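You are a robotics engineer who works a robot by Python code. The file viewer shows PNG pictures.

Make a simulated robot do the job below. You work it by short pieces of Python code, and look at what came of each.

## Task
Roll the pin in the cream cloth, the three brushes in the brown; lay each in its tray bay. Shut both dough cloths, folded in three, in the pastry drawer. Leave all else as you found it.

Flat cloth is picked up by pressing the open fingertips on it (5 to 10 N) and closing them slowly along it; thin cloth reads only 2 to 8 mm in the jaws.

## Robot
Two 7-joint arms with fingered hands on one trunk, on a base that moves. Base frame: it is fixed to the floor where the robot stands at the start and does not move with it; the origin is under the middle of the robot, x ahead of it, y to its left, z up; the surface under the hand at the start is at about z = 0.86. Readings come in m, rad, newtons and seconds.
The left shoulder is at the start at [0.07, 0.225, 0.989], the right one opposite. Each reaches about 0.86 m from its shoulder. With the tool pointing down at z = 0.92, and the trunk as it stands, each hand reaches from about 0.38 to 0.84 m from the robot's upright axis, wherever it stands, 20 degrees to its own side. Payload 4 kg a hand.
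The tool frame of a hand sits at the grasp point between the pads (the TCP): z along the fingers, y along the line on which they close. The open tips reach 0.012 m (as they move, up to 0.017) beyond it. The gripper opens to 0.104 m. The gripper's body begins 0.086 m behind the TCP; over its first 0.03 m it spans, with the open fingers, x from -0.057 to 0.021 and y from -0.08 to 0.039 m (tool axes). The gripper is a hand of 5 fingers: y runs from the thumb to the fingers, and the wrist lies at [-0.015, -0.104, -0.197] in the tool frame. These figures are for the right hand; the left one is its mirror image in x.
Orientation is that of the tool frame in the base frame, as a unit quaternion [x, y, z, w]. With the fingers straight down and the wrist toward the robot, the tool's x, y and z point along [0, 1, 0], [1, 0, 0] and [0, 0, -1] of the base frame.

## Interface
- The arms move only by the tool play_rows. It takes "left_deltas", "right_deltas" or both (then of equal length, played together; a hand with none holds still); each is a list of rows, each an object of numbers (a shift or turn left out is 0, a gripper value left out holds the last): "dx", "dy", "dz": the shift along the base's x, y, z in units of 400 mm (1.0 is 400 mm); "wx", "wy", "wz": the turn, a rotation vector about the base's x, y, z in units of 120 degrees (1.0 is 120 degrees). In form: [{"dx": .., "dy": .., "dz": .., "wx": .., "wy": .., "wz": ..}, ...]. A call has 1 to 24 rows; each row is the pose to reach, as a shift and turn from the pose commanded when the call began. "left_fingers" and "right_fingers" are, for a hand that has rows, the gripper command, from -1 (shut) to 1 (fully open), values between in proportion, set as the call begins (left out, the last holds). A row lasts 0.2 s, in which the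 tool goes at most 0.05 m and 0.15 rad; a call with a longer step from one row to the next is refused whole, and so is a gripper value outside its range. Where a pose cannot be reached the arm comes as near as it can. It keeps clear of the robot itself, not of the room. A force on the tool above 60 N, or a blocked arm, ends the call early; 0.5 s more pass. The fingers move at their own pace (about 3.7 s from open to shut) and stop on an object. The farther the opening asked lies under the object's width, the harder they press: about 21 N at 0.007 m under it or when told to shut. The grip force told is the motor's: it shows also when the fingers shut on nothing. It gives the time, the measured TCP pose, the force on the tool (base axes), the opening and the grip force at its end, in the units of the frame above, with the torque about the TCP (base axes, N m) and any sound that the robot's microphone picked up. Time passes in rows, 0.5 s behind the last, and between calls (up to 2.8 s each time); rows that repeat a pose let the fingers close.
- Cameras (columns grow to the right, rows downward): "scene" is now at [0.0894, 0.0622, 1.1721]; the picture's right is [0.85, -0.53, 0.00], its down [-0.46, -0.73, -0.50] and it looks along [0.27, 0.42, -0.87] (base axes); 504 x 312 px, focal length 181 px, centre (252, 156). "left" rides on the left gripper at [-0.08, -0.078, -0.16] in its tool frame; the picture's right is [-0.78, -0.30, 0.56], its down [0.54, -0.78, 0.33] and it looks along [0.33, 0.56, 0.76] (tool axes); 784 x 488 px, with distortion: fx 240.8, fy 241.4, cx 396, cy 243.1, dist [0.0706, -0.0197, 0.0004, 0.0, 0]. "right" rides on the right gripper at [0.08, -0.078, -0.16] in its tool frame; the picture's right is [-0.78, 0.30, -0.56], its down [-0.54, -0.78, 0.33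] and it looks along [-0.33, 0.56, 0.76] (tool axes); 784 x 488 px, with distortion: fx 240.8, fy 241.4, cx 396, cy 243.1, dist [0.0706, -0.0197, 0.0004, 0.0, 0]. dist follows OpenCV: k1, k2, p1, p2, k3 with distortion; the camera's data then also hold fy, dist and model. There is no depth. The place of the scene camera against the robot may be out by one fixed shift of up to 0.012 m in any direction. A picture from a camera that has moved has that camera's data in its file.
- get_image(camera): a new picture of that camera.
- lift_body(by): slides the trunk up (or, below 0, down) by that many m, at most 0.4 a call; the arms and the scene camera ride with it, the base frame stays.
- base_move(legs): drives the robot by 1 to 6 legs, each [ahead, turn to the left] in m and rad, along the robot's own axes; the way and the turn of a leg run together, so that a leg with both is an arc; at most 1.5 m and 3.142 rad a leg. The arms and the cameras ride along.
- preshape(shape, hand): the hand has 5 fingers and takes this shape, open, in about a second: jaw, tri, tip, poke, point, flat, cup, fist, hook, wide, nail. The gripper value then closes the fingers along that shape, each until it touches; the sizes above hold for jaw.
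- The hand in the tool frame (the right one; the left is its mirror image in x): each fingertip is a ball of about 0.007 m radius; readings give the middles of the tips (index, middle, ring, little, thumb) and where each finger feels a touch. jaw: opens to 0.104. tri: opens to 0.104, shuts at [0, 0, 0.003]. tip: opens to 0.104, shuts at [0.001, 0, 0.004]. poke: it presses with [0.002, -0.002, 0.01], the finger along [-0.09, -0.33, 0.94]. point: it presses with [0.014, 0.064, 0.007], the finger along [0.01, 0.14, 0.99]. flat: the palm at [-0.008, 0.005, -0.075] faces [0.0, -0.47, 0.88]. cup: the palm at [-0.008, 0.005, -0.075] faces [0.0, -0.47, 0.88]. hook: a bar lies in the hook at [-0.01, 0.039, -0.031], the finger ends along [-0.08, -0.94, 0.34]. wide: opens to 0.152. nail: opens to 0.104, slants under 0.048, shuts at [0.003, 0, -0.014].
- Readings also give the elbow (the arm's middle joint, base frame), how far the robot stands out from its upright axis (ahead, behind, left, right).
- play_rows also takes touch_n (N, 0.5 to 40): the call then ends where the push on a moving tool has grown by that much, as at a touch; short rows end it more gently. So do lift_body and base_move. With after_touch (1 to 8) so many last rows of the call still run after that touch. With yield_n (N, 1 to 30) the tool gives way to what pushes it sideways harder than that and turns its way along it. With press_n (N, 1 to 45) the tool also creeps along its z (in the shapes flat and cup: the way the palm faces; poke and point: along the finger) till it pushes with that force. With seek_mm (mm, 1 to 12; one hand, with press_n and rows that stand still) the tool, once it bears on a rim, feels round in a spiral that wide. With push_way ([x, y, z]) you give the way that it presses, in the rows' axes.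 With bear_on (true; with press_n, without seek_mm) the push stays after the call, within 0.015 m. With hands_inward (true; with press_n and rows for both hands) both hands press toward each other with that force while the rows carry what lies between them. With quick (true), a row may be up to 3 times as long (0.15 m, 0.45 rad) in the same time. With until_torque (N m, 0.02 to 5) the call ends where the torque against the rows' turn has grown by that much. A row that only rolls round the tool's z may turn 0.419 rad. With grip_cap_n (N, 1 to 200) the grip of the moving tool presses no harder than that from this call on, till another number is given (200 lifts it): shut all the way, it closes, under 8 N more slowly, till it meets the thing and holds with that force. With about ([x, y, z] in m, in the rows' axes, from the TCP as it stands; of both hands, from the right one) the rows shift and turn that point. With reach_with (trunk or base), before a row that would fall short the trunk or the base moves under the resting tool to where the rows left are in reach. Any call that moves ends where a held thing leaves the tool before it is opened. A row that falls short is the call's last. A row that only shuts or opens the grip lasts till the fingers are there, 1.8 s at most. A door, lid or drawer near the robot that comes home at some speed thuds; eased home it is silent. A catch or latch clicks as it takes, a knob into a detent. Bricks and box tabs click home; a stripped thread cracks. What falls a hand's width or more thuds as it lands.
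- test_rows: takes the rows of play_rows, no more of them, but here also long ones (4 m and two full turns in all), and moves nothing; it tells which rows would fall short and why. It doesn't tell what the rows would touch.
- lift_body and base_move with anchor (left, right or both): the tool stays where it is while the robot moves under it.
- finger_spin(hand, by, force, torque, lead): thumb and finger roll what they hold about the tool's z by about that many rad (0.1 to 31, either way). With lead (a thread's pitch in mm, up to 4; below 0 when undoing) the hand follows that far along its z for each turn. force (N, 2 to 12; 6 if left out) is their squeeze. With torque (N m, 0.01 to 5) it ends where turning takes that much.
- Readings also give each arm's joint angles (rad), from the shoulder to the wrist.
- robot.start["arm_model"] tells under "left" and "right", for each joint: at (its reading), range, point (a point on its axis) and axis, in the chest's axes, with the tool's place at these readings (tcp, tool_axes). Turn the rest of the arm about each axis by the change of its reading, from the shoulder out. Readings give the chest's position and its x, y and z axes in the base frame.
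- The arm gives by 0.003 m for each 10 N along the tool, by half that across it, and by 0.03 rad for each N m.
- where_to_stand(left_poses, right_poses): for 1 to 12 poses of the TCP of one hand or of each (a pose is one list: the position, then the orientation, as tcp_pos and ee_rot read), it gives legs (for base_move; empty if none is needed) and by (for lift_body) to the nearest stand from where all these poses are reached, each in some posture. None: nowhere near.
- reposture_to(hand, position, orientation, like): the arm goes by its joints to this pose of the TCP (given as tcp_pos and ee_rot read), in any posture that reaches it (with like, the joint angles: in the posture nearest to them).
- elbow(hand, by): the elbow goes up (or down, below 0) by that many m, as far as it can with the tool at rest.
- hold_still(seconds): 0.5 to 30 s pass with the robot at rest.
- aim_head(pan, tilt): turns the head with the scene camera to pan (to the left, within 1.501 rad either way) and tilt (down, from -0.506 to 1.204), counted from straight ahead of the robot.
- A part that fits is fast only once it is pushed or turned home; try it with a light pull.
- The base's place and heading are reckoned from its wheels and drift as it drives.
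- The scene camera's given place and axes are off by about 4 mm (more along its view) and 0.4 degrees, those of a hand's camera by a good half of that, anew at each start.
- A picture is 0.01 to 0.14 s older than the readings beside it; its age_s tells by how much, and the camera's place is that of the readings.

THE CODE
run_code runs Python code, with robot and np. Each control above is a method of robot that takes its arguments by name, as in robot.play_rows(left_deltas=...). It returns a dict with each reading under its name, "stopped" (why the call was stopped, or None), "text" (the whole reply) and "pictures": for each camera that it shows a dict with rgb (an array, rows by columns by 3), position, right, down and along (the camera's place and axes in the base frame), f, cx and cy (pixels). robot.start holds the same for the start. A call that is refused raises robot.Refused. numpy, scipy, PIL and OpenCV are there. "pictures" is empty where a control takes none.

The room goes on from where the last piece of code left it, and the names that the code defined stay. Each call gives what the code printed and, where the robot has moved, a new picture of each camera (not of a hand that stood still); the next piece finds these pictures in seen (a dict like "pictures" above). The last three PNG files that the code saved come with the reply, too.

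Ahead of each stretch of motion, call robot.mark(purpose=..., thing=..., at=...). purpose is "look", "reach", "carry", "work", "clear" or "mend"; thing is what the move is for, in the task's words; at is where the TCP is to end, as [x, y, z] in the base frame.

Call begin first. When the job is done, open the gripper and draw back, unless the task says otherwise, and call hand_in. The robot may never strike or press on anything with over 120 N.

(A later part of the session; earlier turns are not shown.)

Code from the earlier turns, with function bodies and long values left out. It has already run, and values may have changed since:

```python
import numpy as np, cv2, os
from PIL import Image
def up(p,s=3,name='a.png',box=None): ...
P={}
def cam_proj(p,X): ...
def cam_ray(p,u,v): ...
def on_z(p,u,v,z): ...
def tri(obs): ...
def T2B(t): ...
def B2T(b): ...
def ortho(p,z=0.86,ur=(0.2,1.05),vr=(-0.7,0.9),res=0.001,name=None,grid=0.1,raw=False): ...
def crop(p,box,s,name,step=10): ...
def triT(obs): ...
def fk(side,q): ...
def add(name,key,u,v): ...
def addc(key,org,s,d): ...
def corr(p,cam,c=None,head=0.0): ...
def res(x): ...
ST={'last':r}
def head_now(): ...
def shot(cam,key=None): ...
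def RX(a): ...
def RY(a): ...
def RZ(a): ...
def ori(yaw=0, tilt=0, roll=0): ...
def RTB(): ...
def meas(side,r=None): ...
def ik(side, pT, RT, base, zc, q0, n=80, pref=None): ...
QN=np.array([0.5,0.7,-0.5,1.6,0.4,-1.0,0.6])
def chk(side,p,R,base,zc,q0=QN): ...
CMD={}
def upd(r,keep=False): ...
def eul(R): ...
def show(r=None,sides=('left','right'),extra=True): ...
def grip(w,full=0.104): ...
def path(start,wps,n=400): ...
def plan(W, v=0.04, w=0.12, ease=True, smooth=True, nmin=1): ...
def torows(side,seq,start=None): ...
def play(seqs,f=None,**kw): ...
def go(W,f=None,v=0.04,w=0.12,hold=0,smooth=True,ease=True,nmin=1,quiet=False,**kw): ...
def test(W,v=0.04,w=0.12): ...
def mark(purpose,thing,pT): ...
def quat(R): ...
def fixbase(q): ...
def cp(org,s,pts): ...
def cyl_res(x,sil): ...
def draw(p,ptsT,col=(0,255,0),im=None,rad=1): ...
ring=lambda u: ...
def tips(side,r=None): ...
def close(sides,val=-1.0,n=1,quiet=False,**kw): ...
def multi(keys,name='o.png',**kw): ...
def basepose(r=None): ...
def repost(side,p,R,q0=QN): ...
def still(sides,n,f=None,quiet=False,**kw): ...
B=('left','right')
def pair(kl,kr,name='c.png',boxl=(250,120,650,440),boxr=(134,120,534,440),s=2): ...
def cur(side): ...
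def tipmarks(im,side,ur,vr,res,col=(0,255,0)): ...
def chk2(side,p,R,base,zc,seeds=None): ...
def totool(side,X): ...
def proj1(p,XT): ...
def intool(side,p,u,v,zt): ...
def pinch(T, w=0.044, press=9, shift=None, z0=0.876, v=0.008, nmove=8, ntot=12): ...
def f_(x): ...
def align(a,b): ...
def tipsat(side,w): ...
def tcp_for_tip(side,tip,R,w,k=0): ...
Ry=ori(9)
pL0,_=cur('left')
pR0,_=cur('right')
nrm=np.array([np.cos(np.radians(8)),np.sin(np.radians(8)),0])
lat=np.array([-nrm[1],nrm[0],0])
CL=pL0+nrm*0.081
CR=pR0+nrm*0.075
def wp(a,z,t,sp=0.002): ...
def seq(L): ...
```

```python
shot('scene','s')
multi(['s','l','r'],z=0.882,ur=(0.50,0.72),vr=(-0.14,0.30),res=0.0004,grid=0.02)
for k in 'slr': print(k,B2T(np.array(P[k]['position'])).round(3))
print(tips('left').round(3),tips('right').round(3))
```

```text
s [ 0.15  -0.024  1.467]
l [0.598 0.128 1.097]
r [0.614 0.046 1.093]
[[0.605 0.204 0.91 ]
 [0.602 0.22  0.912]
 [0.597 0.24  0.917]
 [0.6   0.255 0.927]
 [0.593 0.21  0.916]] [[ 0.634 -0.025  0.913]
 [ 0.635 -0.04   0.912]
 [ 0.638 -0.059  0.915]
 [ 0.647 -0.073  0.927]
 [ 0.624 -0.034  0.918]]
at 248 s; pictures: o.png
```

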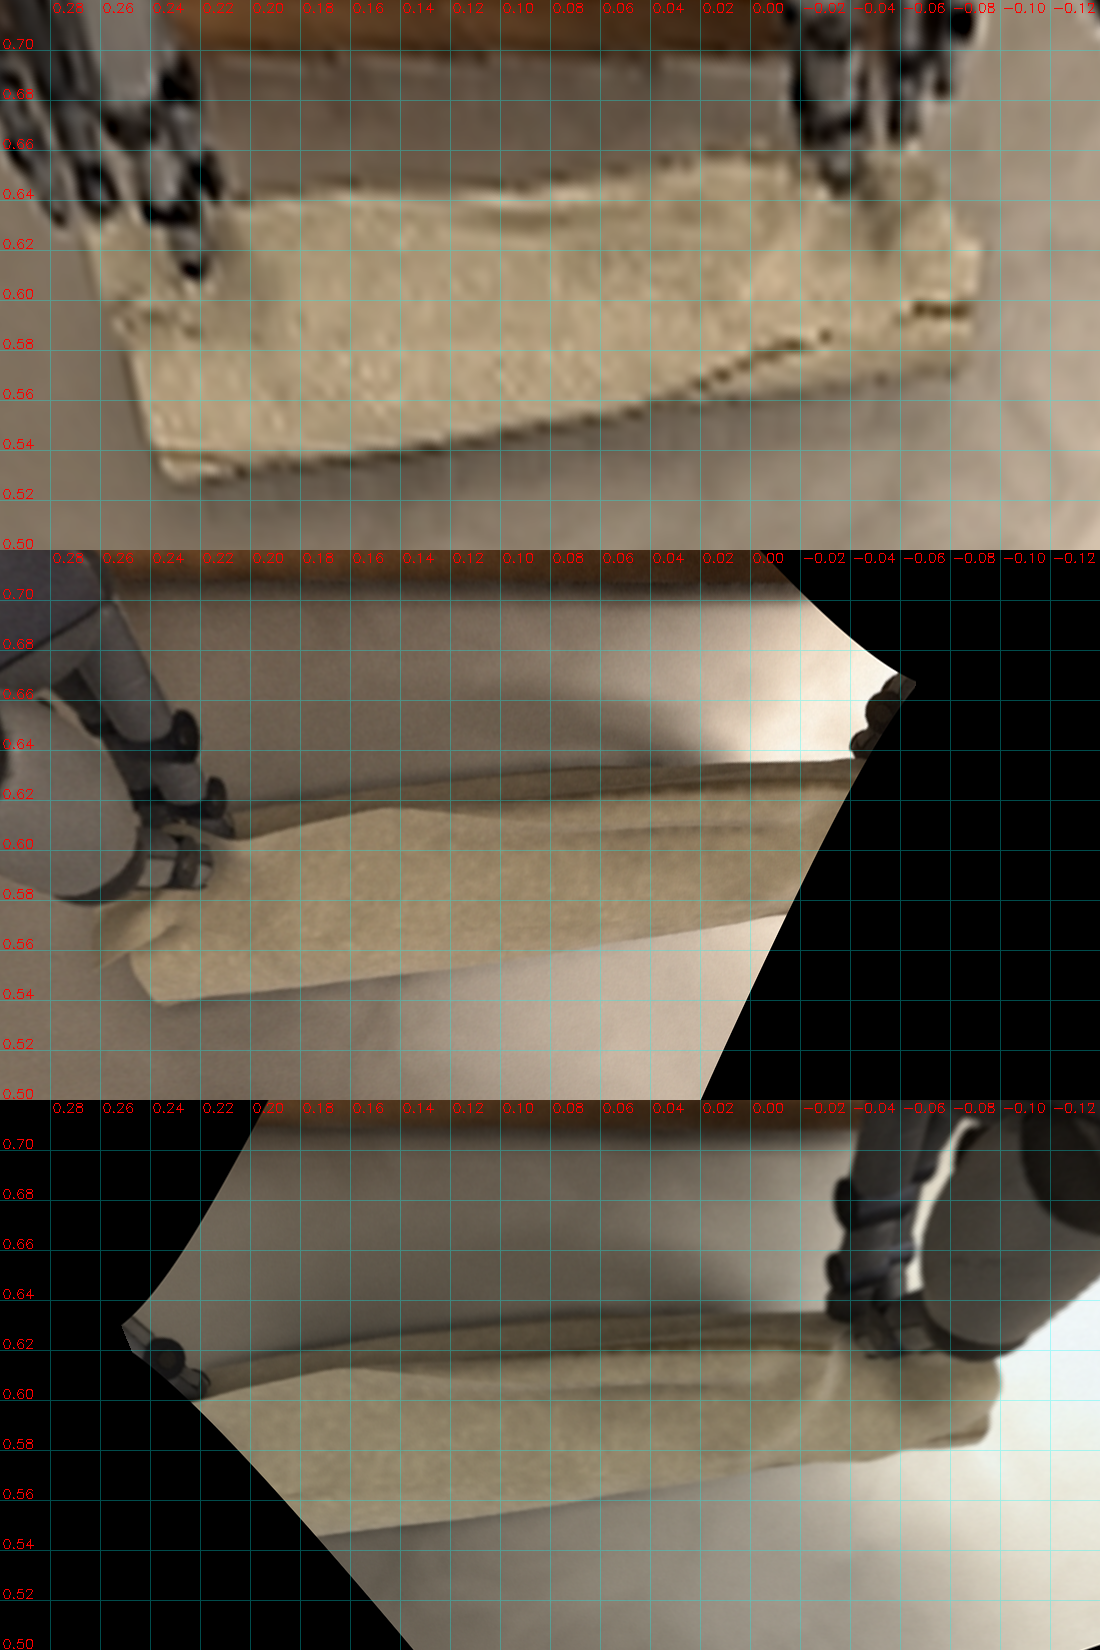

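```python
mark('clear','cream cloth',wp(0.10,0.96,-10)['right'][0])
r=go(seq([wp(0.064,0.912,-22),wp(0.075,0.906,-22),wp(0.10,0.902,-18)]),f={s:grip(0.02) for s in B},v=0.005,ease=False,quiet=True)
r=go(seq([wp(0.103,0.925,-16),wp(0.09,0.975,-12,0.02)]),v=0.025)
shot('scene','s'); shot('left','l'); shot('right','r')
multi(['s','l','r'],z=0.872,ur=(0.50,0.73),vr=(-0.14,0.30),res=0.0004,grid=0.02)
```

```text
t 252.0 stopped None base [ 0.003 -0.027] 0.01 zc 1.2677
  left [0.6304 0.233  0.9748] ytr [  8.2 -12.2   0.2] F [ 1.  -0.4 -0.4] w 0.0199 g 0.0 el [0.31 0.41 1.18] q [ 1.18  0.74 -1.2   1.47  0.96 -1.34  0.82]
  right [ 0.6693 -0.046   0.9746] ytr [  8.  -11.9  -0.2] F [ 0.7 -0.4  0.9] w 0.0203 g 0.0 el [ 0.39 -0.28  1.15] q [ 1.17  0.15 -1.08  1.09  0.74 -1.39  0.66]
   > left joints allow a turn about the tool's z of: [1.745, -1.745]
   > right joints allow a turn about the tool's z of: [1.047, -1.047]
at 252 s; pictures: scene, right, left, o.png
```

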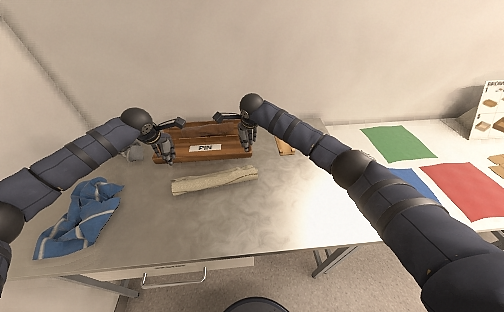

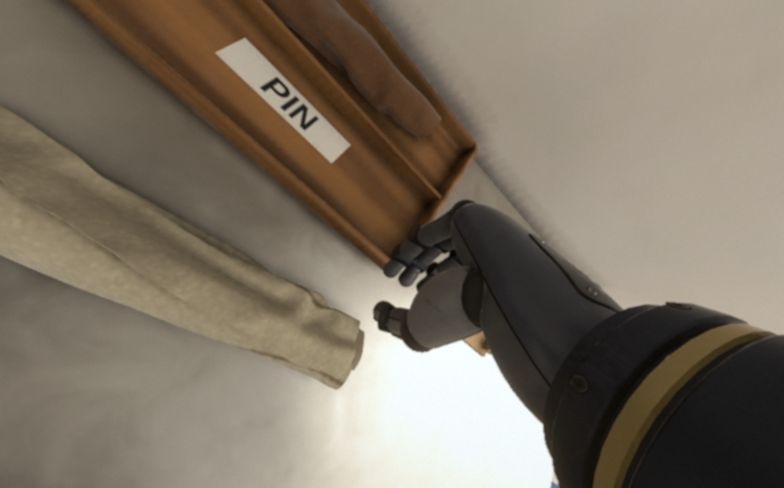

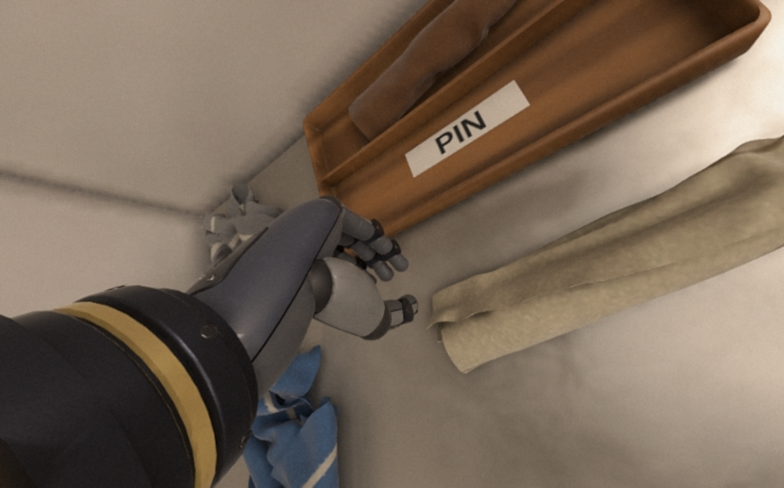

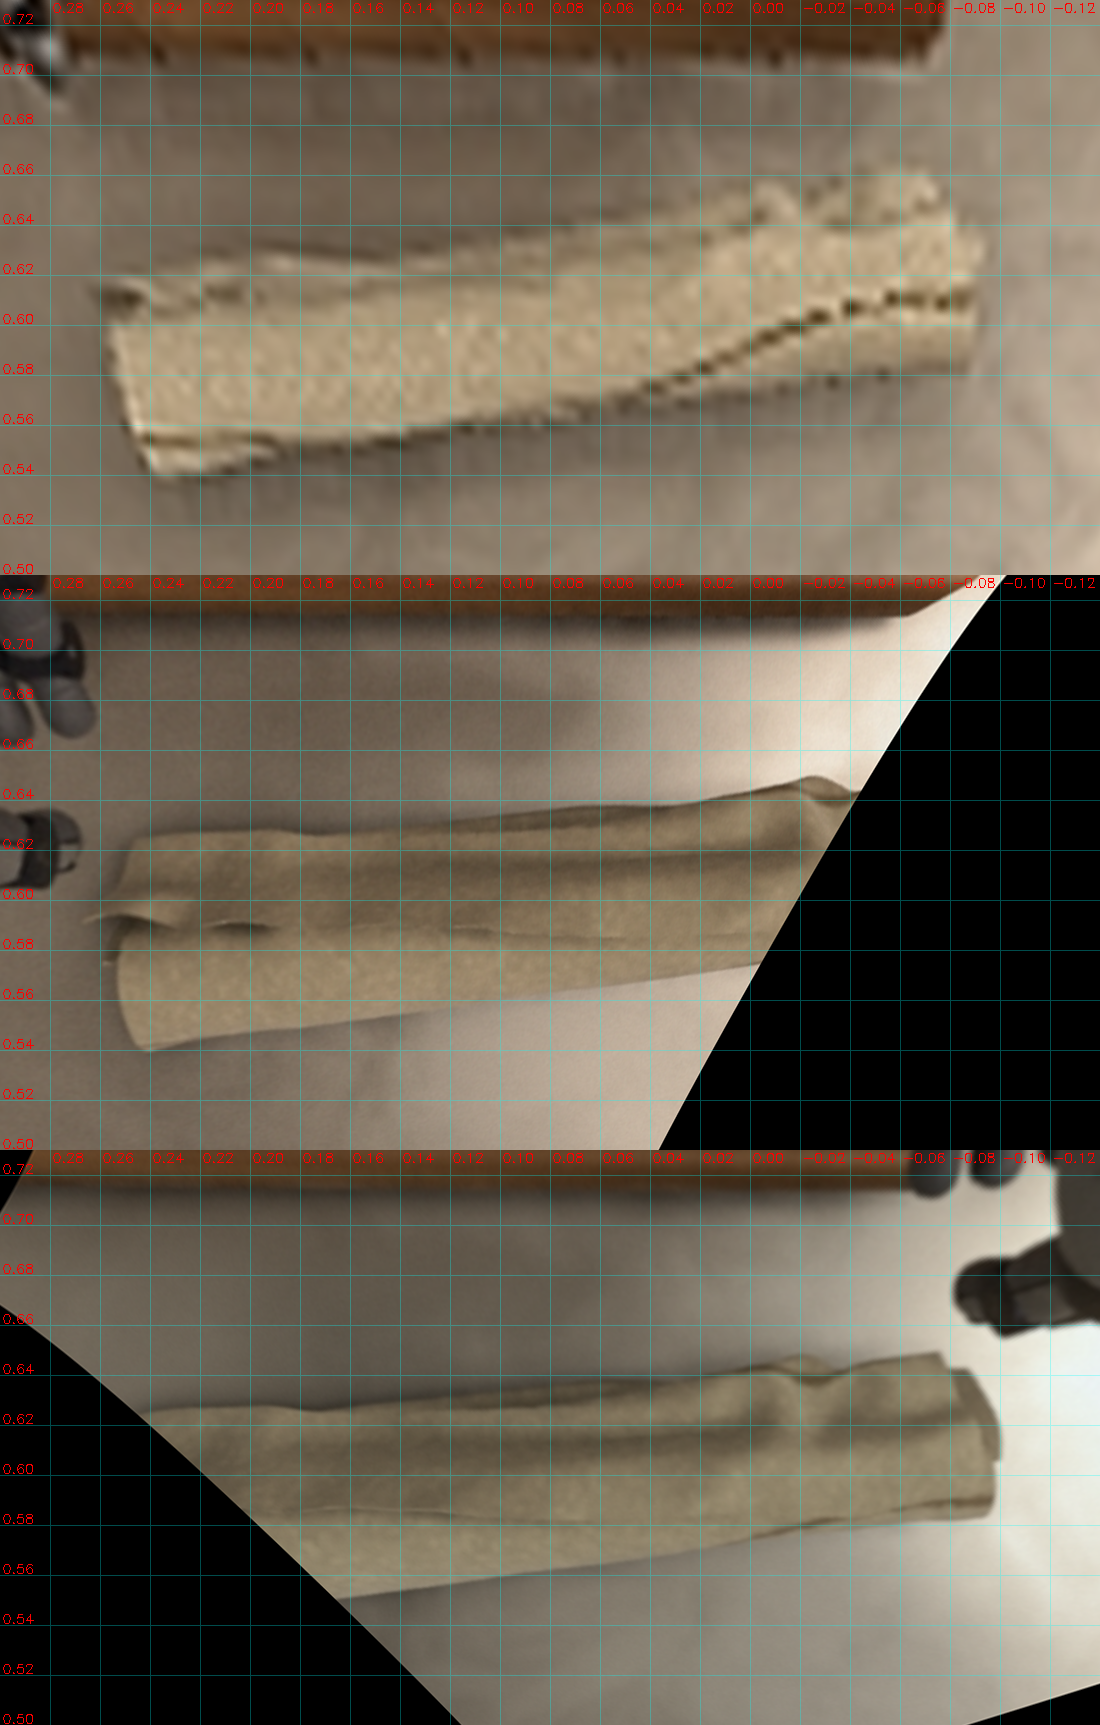

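```python
crop(P['l'],(410,120,784,390),4,'a.png',20)
crop(P['r'],(0,90,400,400),4,'b.png',20)
```

```text
at 252 s; pictures: a.png, b.png
```

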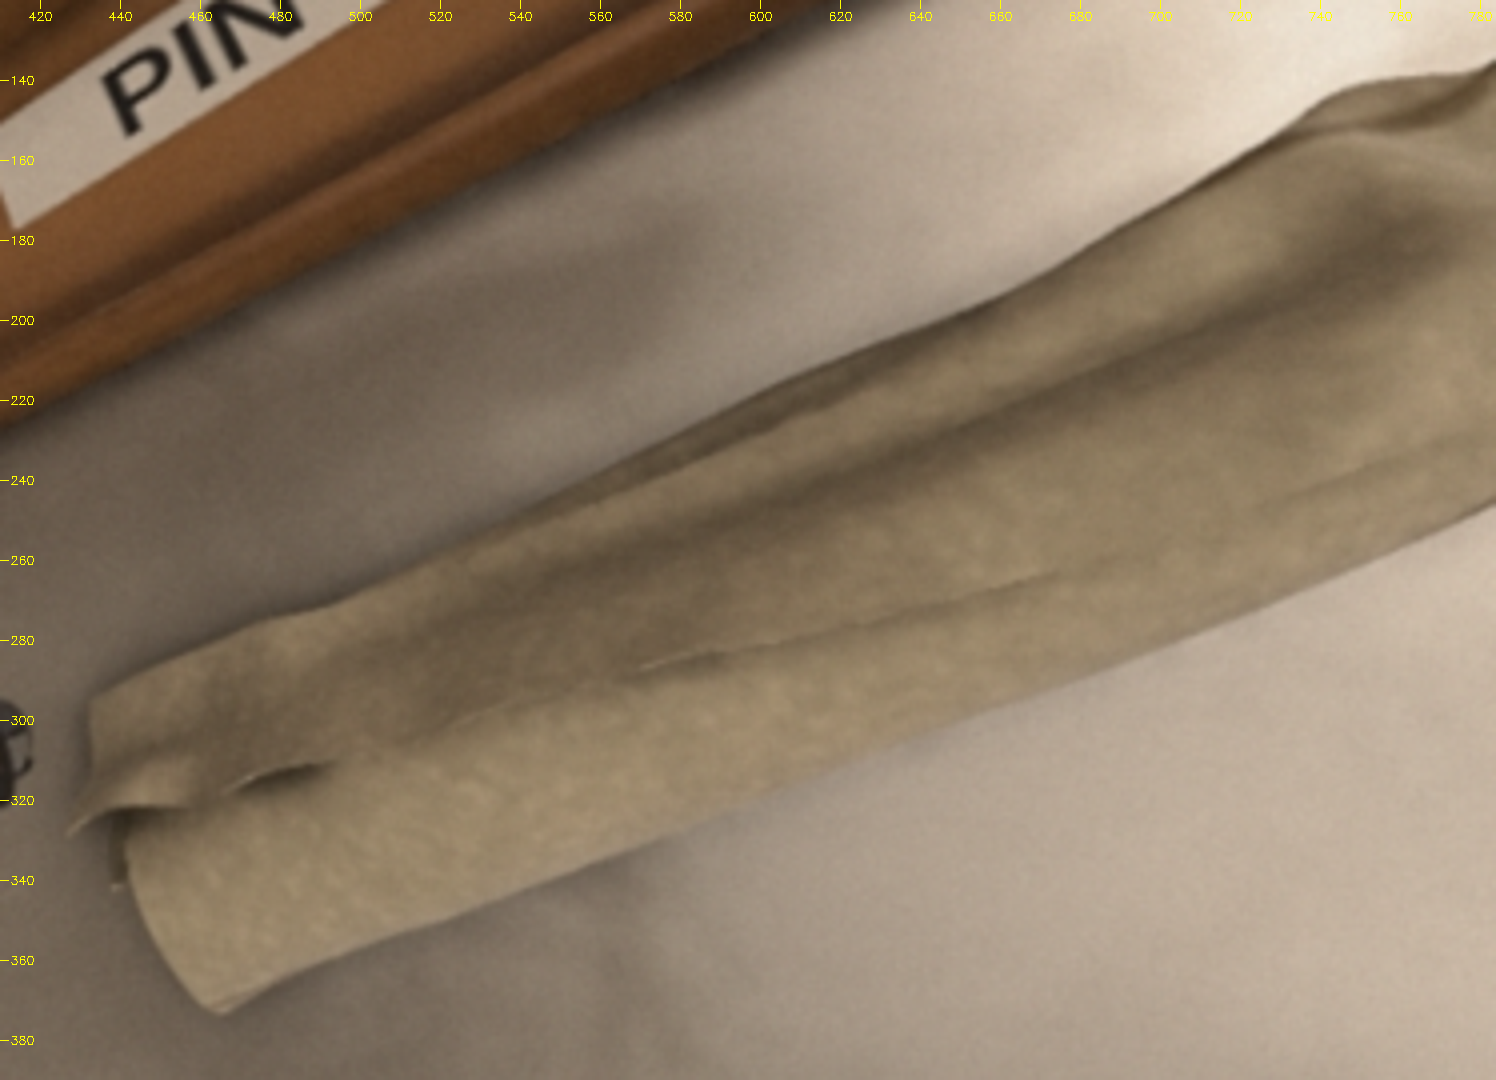

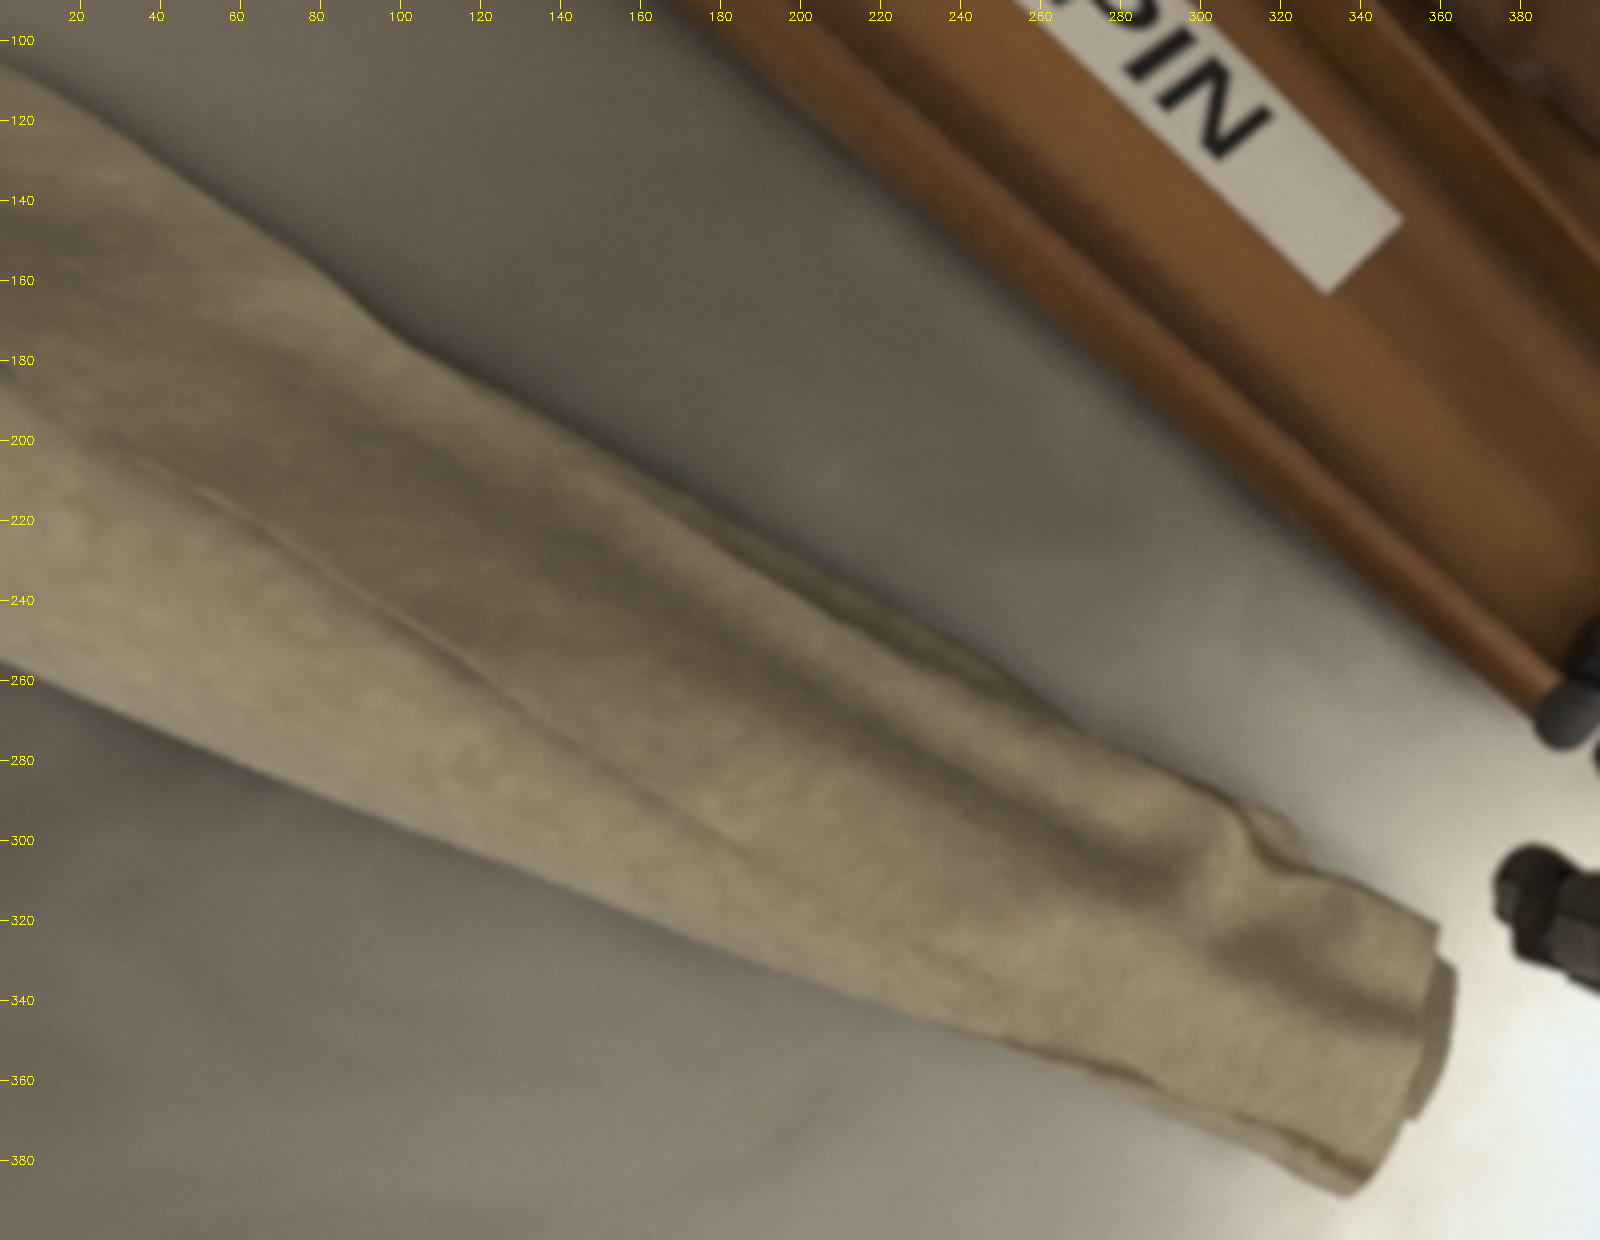

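```python
mark('mend','cream cloth',[0.604,0.195,0.92])
upd(robot.preshape(shape='poke',hand='left'))
print(np.round(ST['last']['left_fingertips'],4))
Rp=ori(5,-5)
tp=np.array(ST['last']['left_fingertips'])
print((tp@Rp.T).round(3))
r=go({'left':[(np.array([0.604,0.195,0.915])-Rp@tp[0],Rp)]},v=0.025)
print(tips('left').round(3))
shot('left','l'); shot('right','r'); pair('l','r',boxl=(250,100,784,450),boxr=(0,0,534,350),s=1.7)
```

```text
[[-0.0014  0.0025  0.0041]
 [ 0.0087 -0.0033 -0.042 ]
 [ 0.0252 -0.0073 -0.0505]
 [ 0.0393 -0.0091 -0.0551]
 [-0.0126  0.0007 -0.0384]]
[[ 0.002 -0.001 -0.004]
 [-0.     0.009  0.042]
 [-0.005  0.025  0.051]
 [-0.008  0.039  0.056]
 [ 0.005 -0.012  0.038]]
t 255.4 stopped None base [ 0.003 -0.027] 0.01 zc 1.2677
  left [0.6021 0.1973 0.9198] ytr [ 4.7 -5.2 -0.2] F [2.4 0.8 0.7] w 0.0 g 0.0 el [0.29 0.42 1.14] q [ 1.02  0.77 -1.24  1.66  0.73 -1.2   1.  ]
   > left joints allow a turn about the tool's z of: [2.269, -2.269]
[[0.602 0.195 0.916]
 [0.602 0.207 0.967]
 [0.598 0.222 0.976]
 [0.596 0.234 0.982]
 [0.604 0.191 0.961]]
at 255 s; pictures: scene, left, c.png
```

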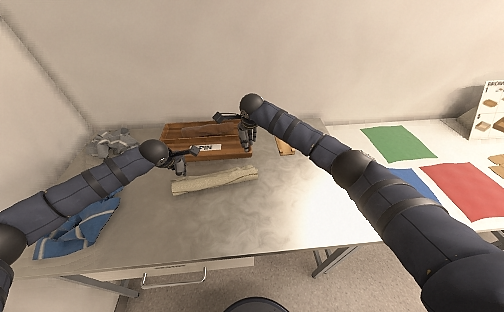

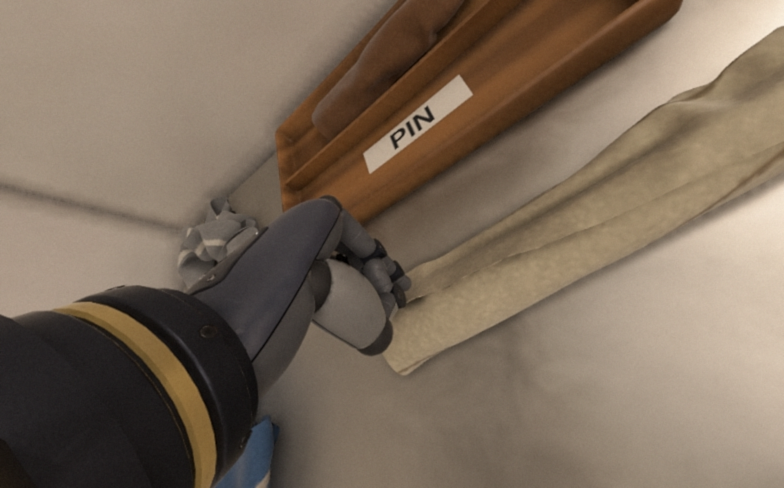

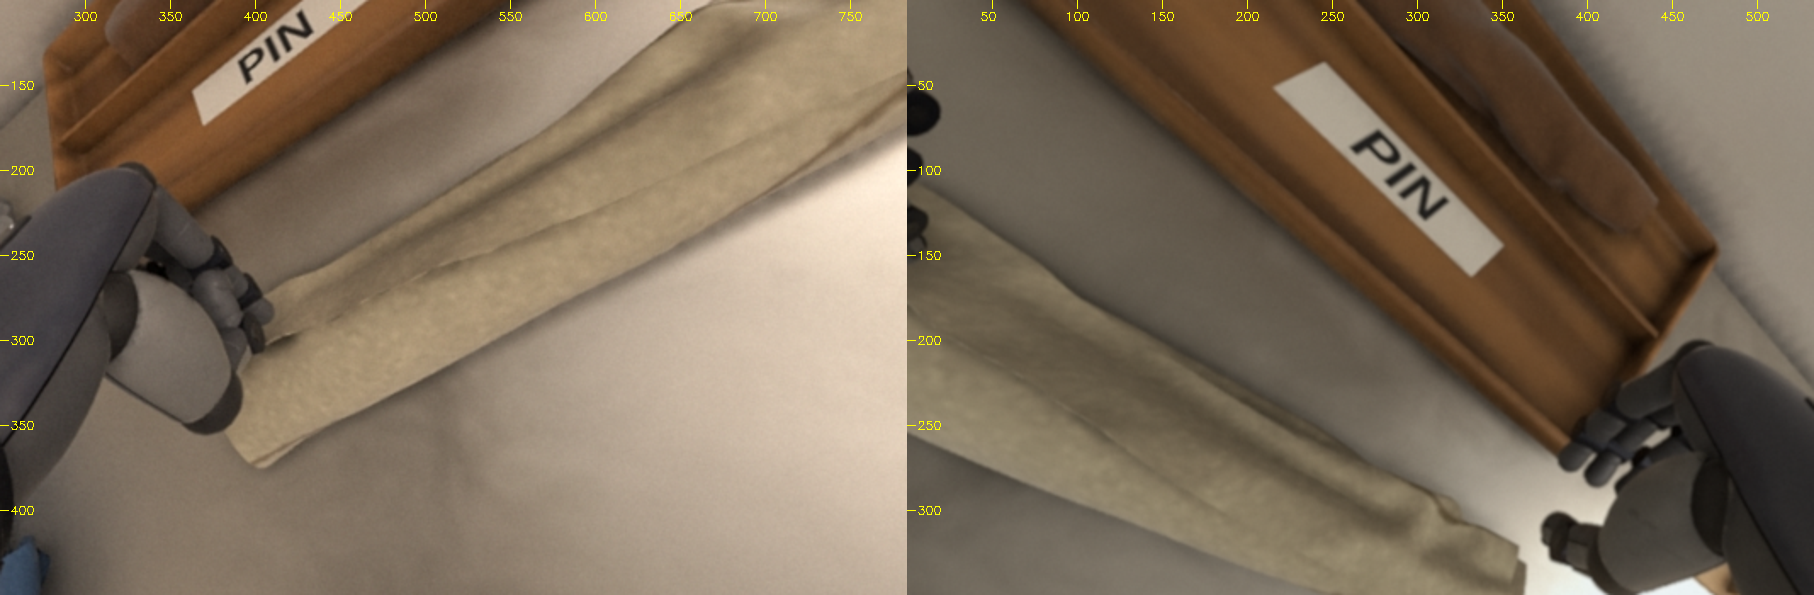

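```python
print(B2T(np.array(P['l']['position'])).round(3))
for a in [(415,298),(462,277),(500,260),(560,238),(640,208),(720,175),(770,148)]:
    print(a,[B2T(on_z(P['l'],a[0],a[1],z))[:2].round(3) for z in (0.872,0.89,0.905)])
im=ortho(P['l'],z=0.89,ur=(0.52,0.68),vr=(-0.10,0.30),res=0.0003,grid=0.02); im2=ortho(P['r'],z=0.89,ur=(0.52,0.68),vr=(-0.10,0.30),res=0.0003,grid=0.02)
Image.fromarray(np.vstack([im,im2])).save('o.png')
```

```text
[0.544 0.11  1.088]
(415, 298) [array([0.601, 0.209]), array([0.596, 0.2  ]), array([0.592, 0.194])]
(462, 277) [array([0.601, 0.158]), array([0.596, 0.154]), array([0.592, 0.151])]
(500, 260) [array([0.6  , 0.123]), array([0.596, 0.122]), array([0.592, 0.121])]
(560, 238) [array([0.597, 0.078]), array([0.593, 0.081]), array([0.589, 0.083])]
(640, 208) [array([0.594, 0.031]), array([0.59 , 0.038]), array([0.586, 0.043])]
(720, 175) [array([ 0.593, -0.008]), array([0.589, 0.002]), array([0.585, 0.01 ])]
(770, 148) [array([ 0.595, -0.033]), array([ 0.591, -0.021]), array([ 0.587, -0.011])]
at 255 s; pictures: o.png
```

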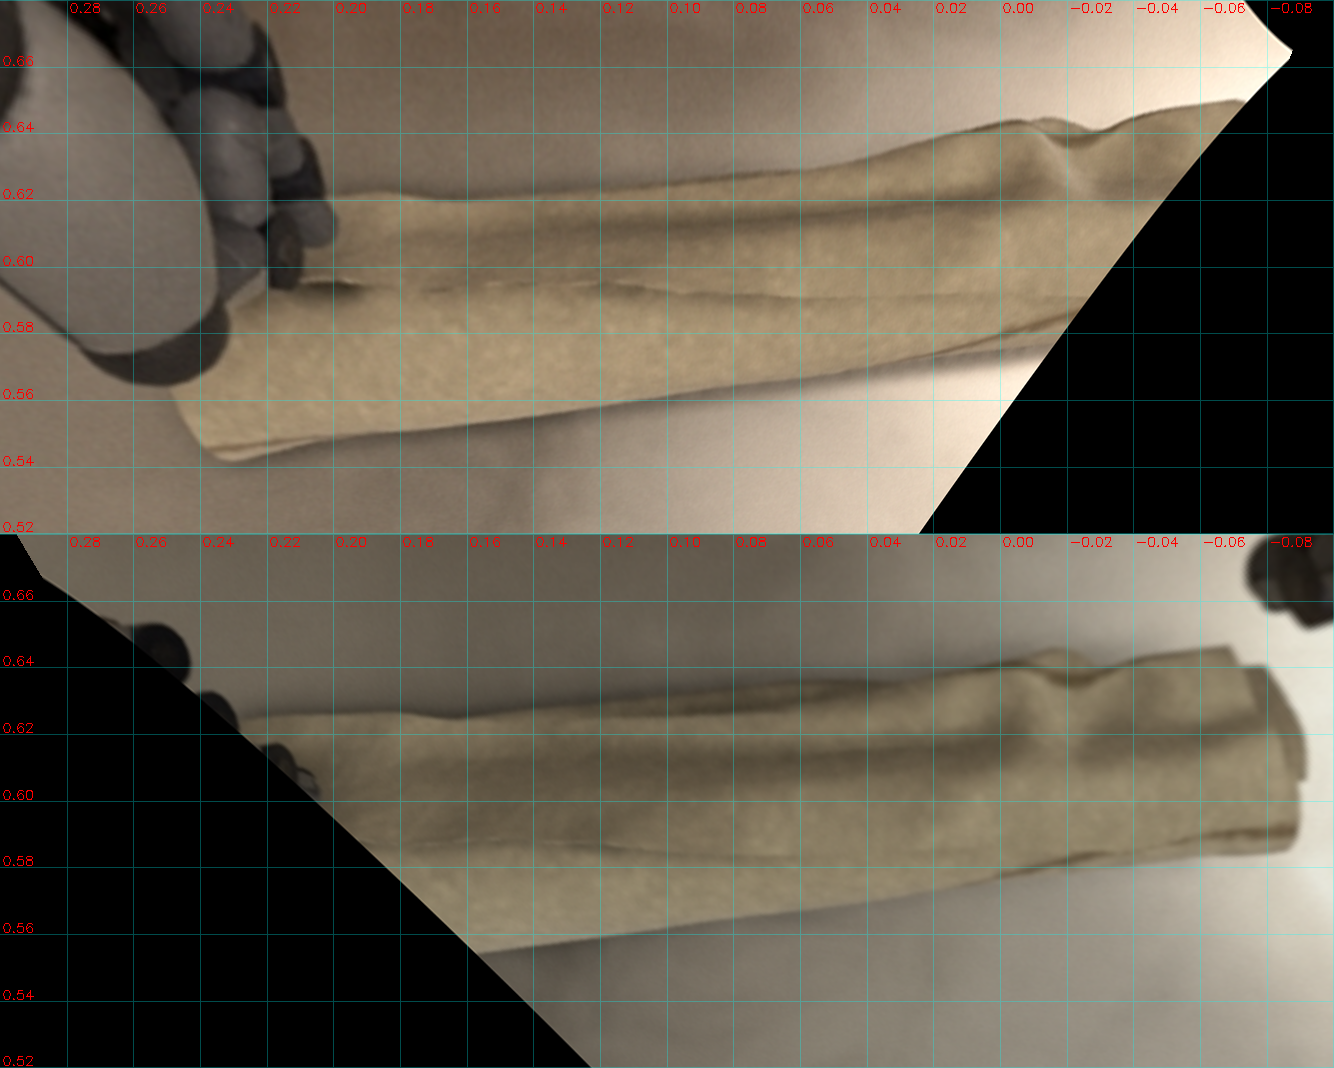

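```python
off=Rp@tp[0]
r=go({'left':[(np.array([0.602,0.195,0.895])-off,Rp),(np.array([0.606,0.195,0.872])-off,Rp)]},v=0.012,quiet=True)
r=still(('left',),3,press_n=4,push_way=[0,0,-1])
p,R=cur('left')
r=go({'left':[(p+[0.078,0.012,0],R)]},v=0.012,press_n=4,push_way=[0,0,-1])
print(tips('left').round(3))
shot('scene','s'); shot('left','l'); shot('right','r')
multi(['s','l','r'],z=0.872,ur=(0.52,0.73),vr=(-0.14,0.30),res=0.0004,grid=0.02)
```

```text
t 257.9 stopped None base [ 0.003 -0.027] 0.01 zc 1.2677
  left [0.6043 0.1966 0.8742] ytr [ 5.3 -4.7  0.1] F [ 2.5 -1.5  1.6] w 0.0 g 0.1 el [0.29 0.41 1.13] q [ 0.97  0.74 -1.29  1.58  0.65 -1.11  1.03]
   > left_mean force: [2.59, 0.23, 1.03]
   > left_touch: [-, -, -, -, [-0.0017, -0.0259, -0.0201]]
   > right_mean force: [1.19, -0.9, 1.11]
   > left joints allow a turn about the tool's z of: [2.094, -2.094]
t 260.1 stopped None base [ 0.003 -0.027] 0.01 zc 1.2677
  left [0.6815 0.2081 0.8709] ytr [ 5.3 -4.4  0. ] F [-2.3 -2.8  4.8] w 0.0 g 0.0 el [0.33 0.36 1.13] q [ 1.04  0.57 -1.25  1.19  0.75 -1.    0.81]
   > left_touch: [-, [0.0102, 0.0398, -0.0272], -, -, -]
   > left joints allow a turn about the tool's z of: [1.222, -1.396]
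[[0.681 0.205 0.868]
 [0.68  0.217 0.918]
 [0.676 0.233 0.927]
 [0.674 0.244 0.933]
 [0.682 0.202 0.912]]
at 260 s; pictures: scene, left, o.png
```

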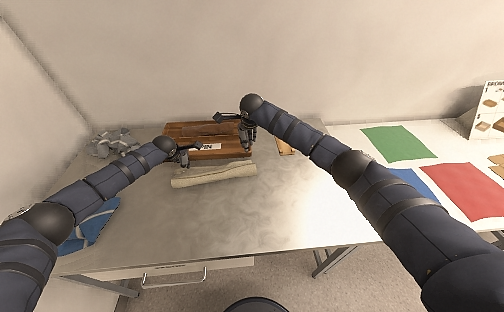

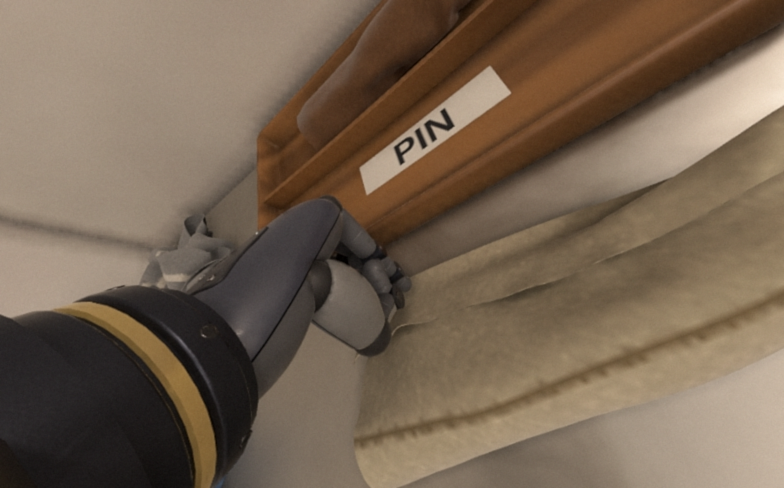

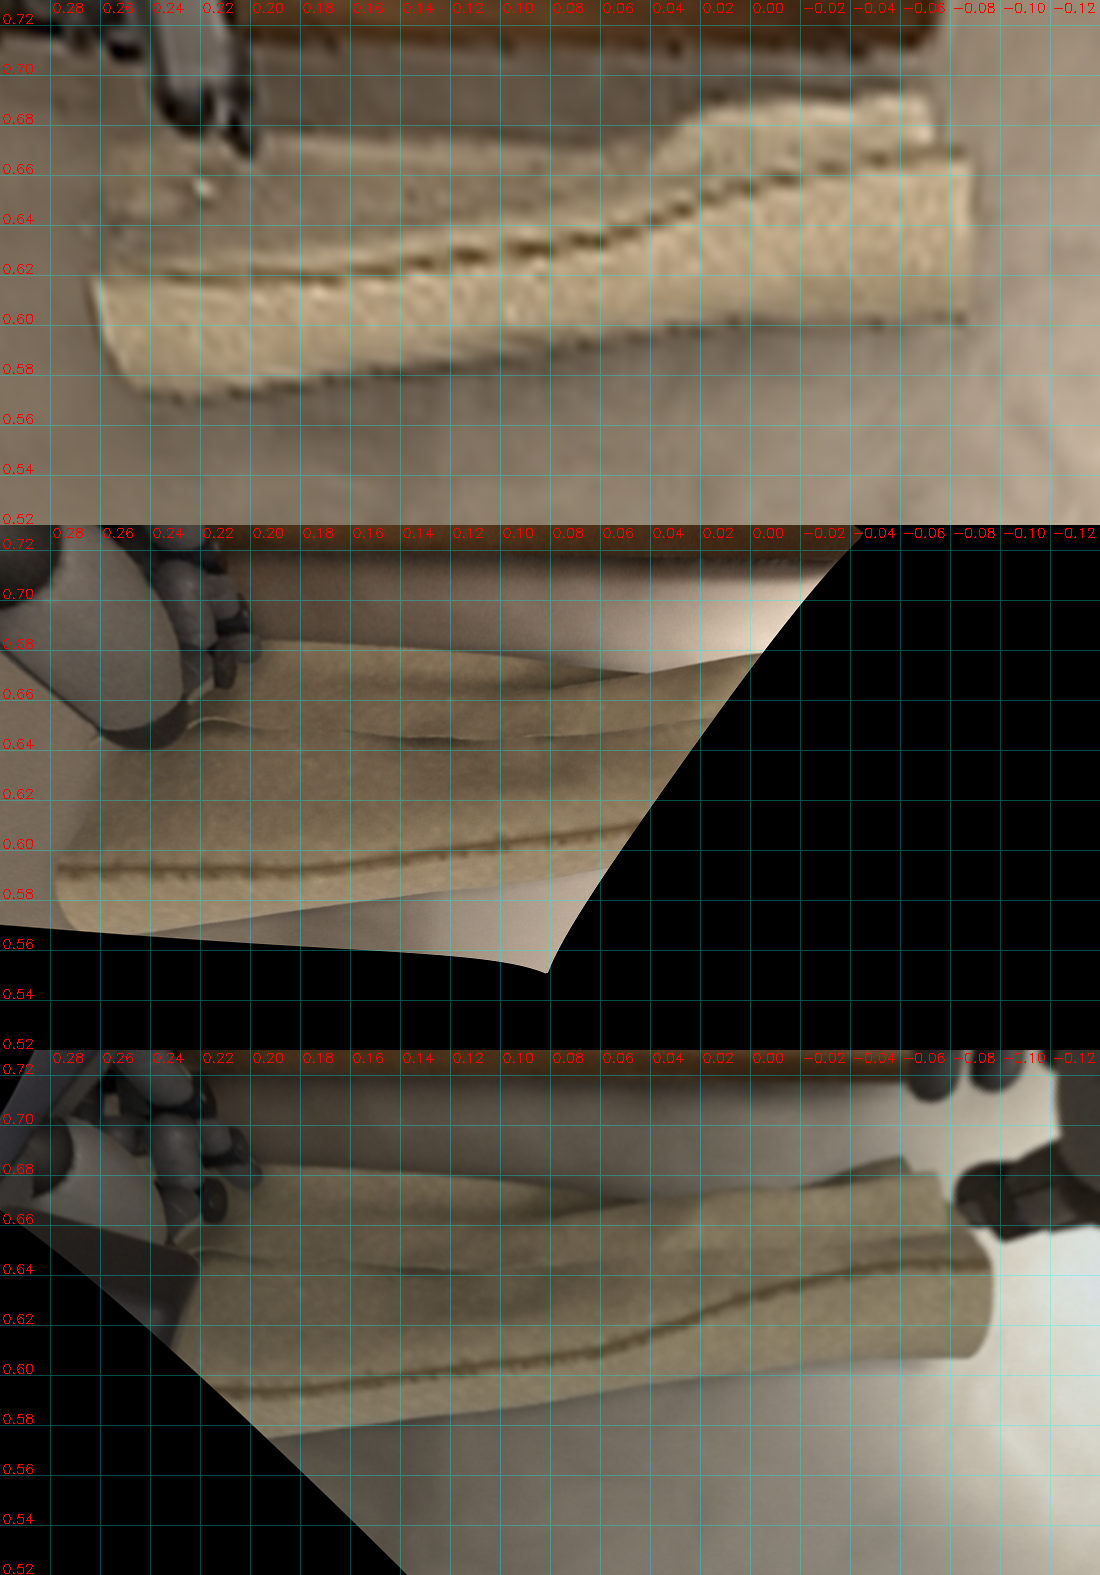

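```python
bp=basepose(); zc=ST['last']['chest position'][2]
for p,R in [([0.611,0.082,0.875],ori(7,0)),([0.611,0.082,0.875],ori(7,-8)),([0.66,0.12,0.97],ori(0,0)),([0.76,0.132,0.94],ori(0,10)),([0.81,0.132,0.885],ori(0,10)),([0.81,0.132,0.885],ori(0,20)),([0.81,0.132,0.885],ori(0,30))]:
    for z in (zc,zc-0.1):
        sc,q,ep,er,el,m=chk2('left',np.array(p),R,bp,z,seeds=[QN]); print(p,eul(R).round(),round(z,2),q.round(2),round(ep,3),round(er,3),'el',el.round(2),'m',round(m,2))
```

```text
[0.611, 0.082, 0.875] [ 7. -0.  0.] 1.27 [ 0.7   0.34 -0.89  1.52  0.22 -1.35  0.94] 0.0 0.0 el [0.28 0.3  1.03] m 0.66
[0.611, 0.082, 0.875] [ 7. -0.  0.] 1.17 [ 0.94  0.43 -0.99  1.67  0.44 -1.53  1.02] 0.0 0.0 el [0.32 0.32 0.99] m 0.47
[0.611, 0.082, 0.875] [ 7. -8. -0.] 1.27 [ 0.82  0.35 -0.97  1.43  0.43 -1.39  0.93] 0.0 0.0 el [0.31 0.3  1.06] m 0.62
[0.611, 0.082, 0.875] [ 7. -8. -0.] 1.17 [ 1.07  0.44 -1.1   1.56  0.66 -1.53  1.03] 0.0 0.0 el [0.34 0.33 1.03] m 0.48
[0.66, 0.12, 0.97] [ 0. -0.  0.] 1.27 [ 0.97  0.47 -0.95  1.48  0.56 -1.33  0.77] 0.0 0.0 el [0.33 0.33 1.11] m 0.68
[0.66, 0.12, 0.97] [ 0. -0.  0.] 1.17 [ 1.23  0.52 -1.06  1.53  0.77 -1.44  0.83] 0.0 0.0 el [0.35 0.35 1.08] m 0.56
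[0.76, 0.132, 0.94] [ 0. 10.  0.] 1.27 [ 0.98  0.29 -0.84  1.04  0.38 -0.96  0.61] 0.0 0.0 el [0.34 0.28 1.1 ] m 0.69
[0.76, 0.132, 0.94] [ 0. 10.  0.] 1.17 [ 1.13  0.34 -0.88  1.16  0.51 -1.15  0.61] 0.0 0.0 el [0.36 0.3  1.04] m 0.74
[0.81, 0.132, 0.885] [ 0. 10.  0.] 1.27 [ 1.14  0.   -0.75  0.29  0.43 -0.56  0.34] 0.0 0.0 el [0.38 0.19 1.14] m 0.25
[0.81, 0.132, 0.885] [ 0. 10.  0.] 1.17 [ 1.17  0.16 -0.84  0.71  0.48 -0.89  0.46] 0.0 0.0 el [0.38 0.24 1.05] m 0.57
[0.81, 0.132, 0.885] [ 0. 20.  0.] 1.27 [ 0.98  0.12 -0.8   0.62  0.16 -0.52  0.66] 0.0 0.0 el [0.35 0.23 1.09] m 0.53
[0.81, 0.132, 0.885] [ 0. 20.  0.] 1.17 [ 1.04  0.23 -0.82  0.92  0.28 -0.79  0.62] 0.0 0.0 el [0.36 0.26 1.02] m 0.63
[0.81, 0.132, 0.885] [ 0. 30.  0.] 1.27 [ 0.85  0.13 -0.69  0.72 -0.24 -0.4   0.91] 0.0 0.0 el [0.33 0.23 1.06] m 0.53
[0.81, 0.132, 0.885] [ 0. 30.  0.] 1.17 [ 0.93  0.25 -0.76  1.03  0.03 -0.67  0.77] 0.0 0.0 el [0.34 0.27 0.99] m 0.65
at 260 s; pictures: none, as the robot has not moved
```

```python
mark('reach','pin in the cream cloth',[0.608,0.082,0.94])
pL,RL=cur('left')
W={'left':[(pL+[-0.003,0,0.04],RL),([0.65,0.16,0.95],ori(6,-3))],'right':[([0.65,-0.10,0.985],ori(12,-5)),([0.59,-0.22,0.99],ori(25,5))]}
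r=go(W,v=0.04,quiet=True)
upd(robot.preshape(shape='jaw',hand='left'))
r=go({'left':[([0.608,0.082,0.945],ori(7,-4))]},f={'left':grip(0.064)},v=0.03,hold=2)
shot('scene','s'); shot('left','l'); shot('right','r')
ur=(0.54,0.73);vr=(-0.14,0.30)
ims=[tipmarks(ortho(P[k],z=0.882,ur=ur,vr=vr,res=0.0004,grid=0.02),'left',ur,vr,0.0004) for k in 'lr']
Image.fromarray(np.vstack(ims)).save('o.png')
```

```text
t 264.8 stopped None base [ 0.003 -0.027] 0.01 zc 1.2686
  left [0.6078 0.082  0.9456] ytr [ 7.1 -3.8  0. ] F [ 3.2  0.1 -0.5] w 0.064 g 0.0 el [0.34 0.34 1.13] q [ 1.09  0.5  -1.26  1.62  0.62 -1.41  1.18]
   > left_mean force: [2.93, 0.95, -0.03]
   > right_mean force: [-0.04, -1.53, 0.11]
   > left joints allow a turn about the tool's z of: [2.269, -1.92]
at 265 s; pictures: scene, right, left, o.png
```

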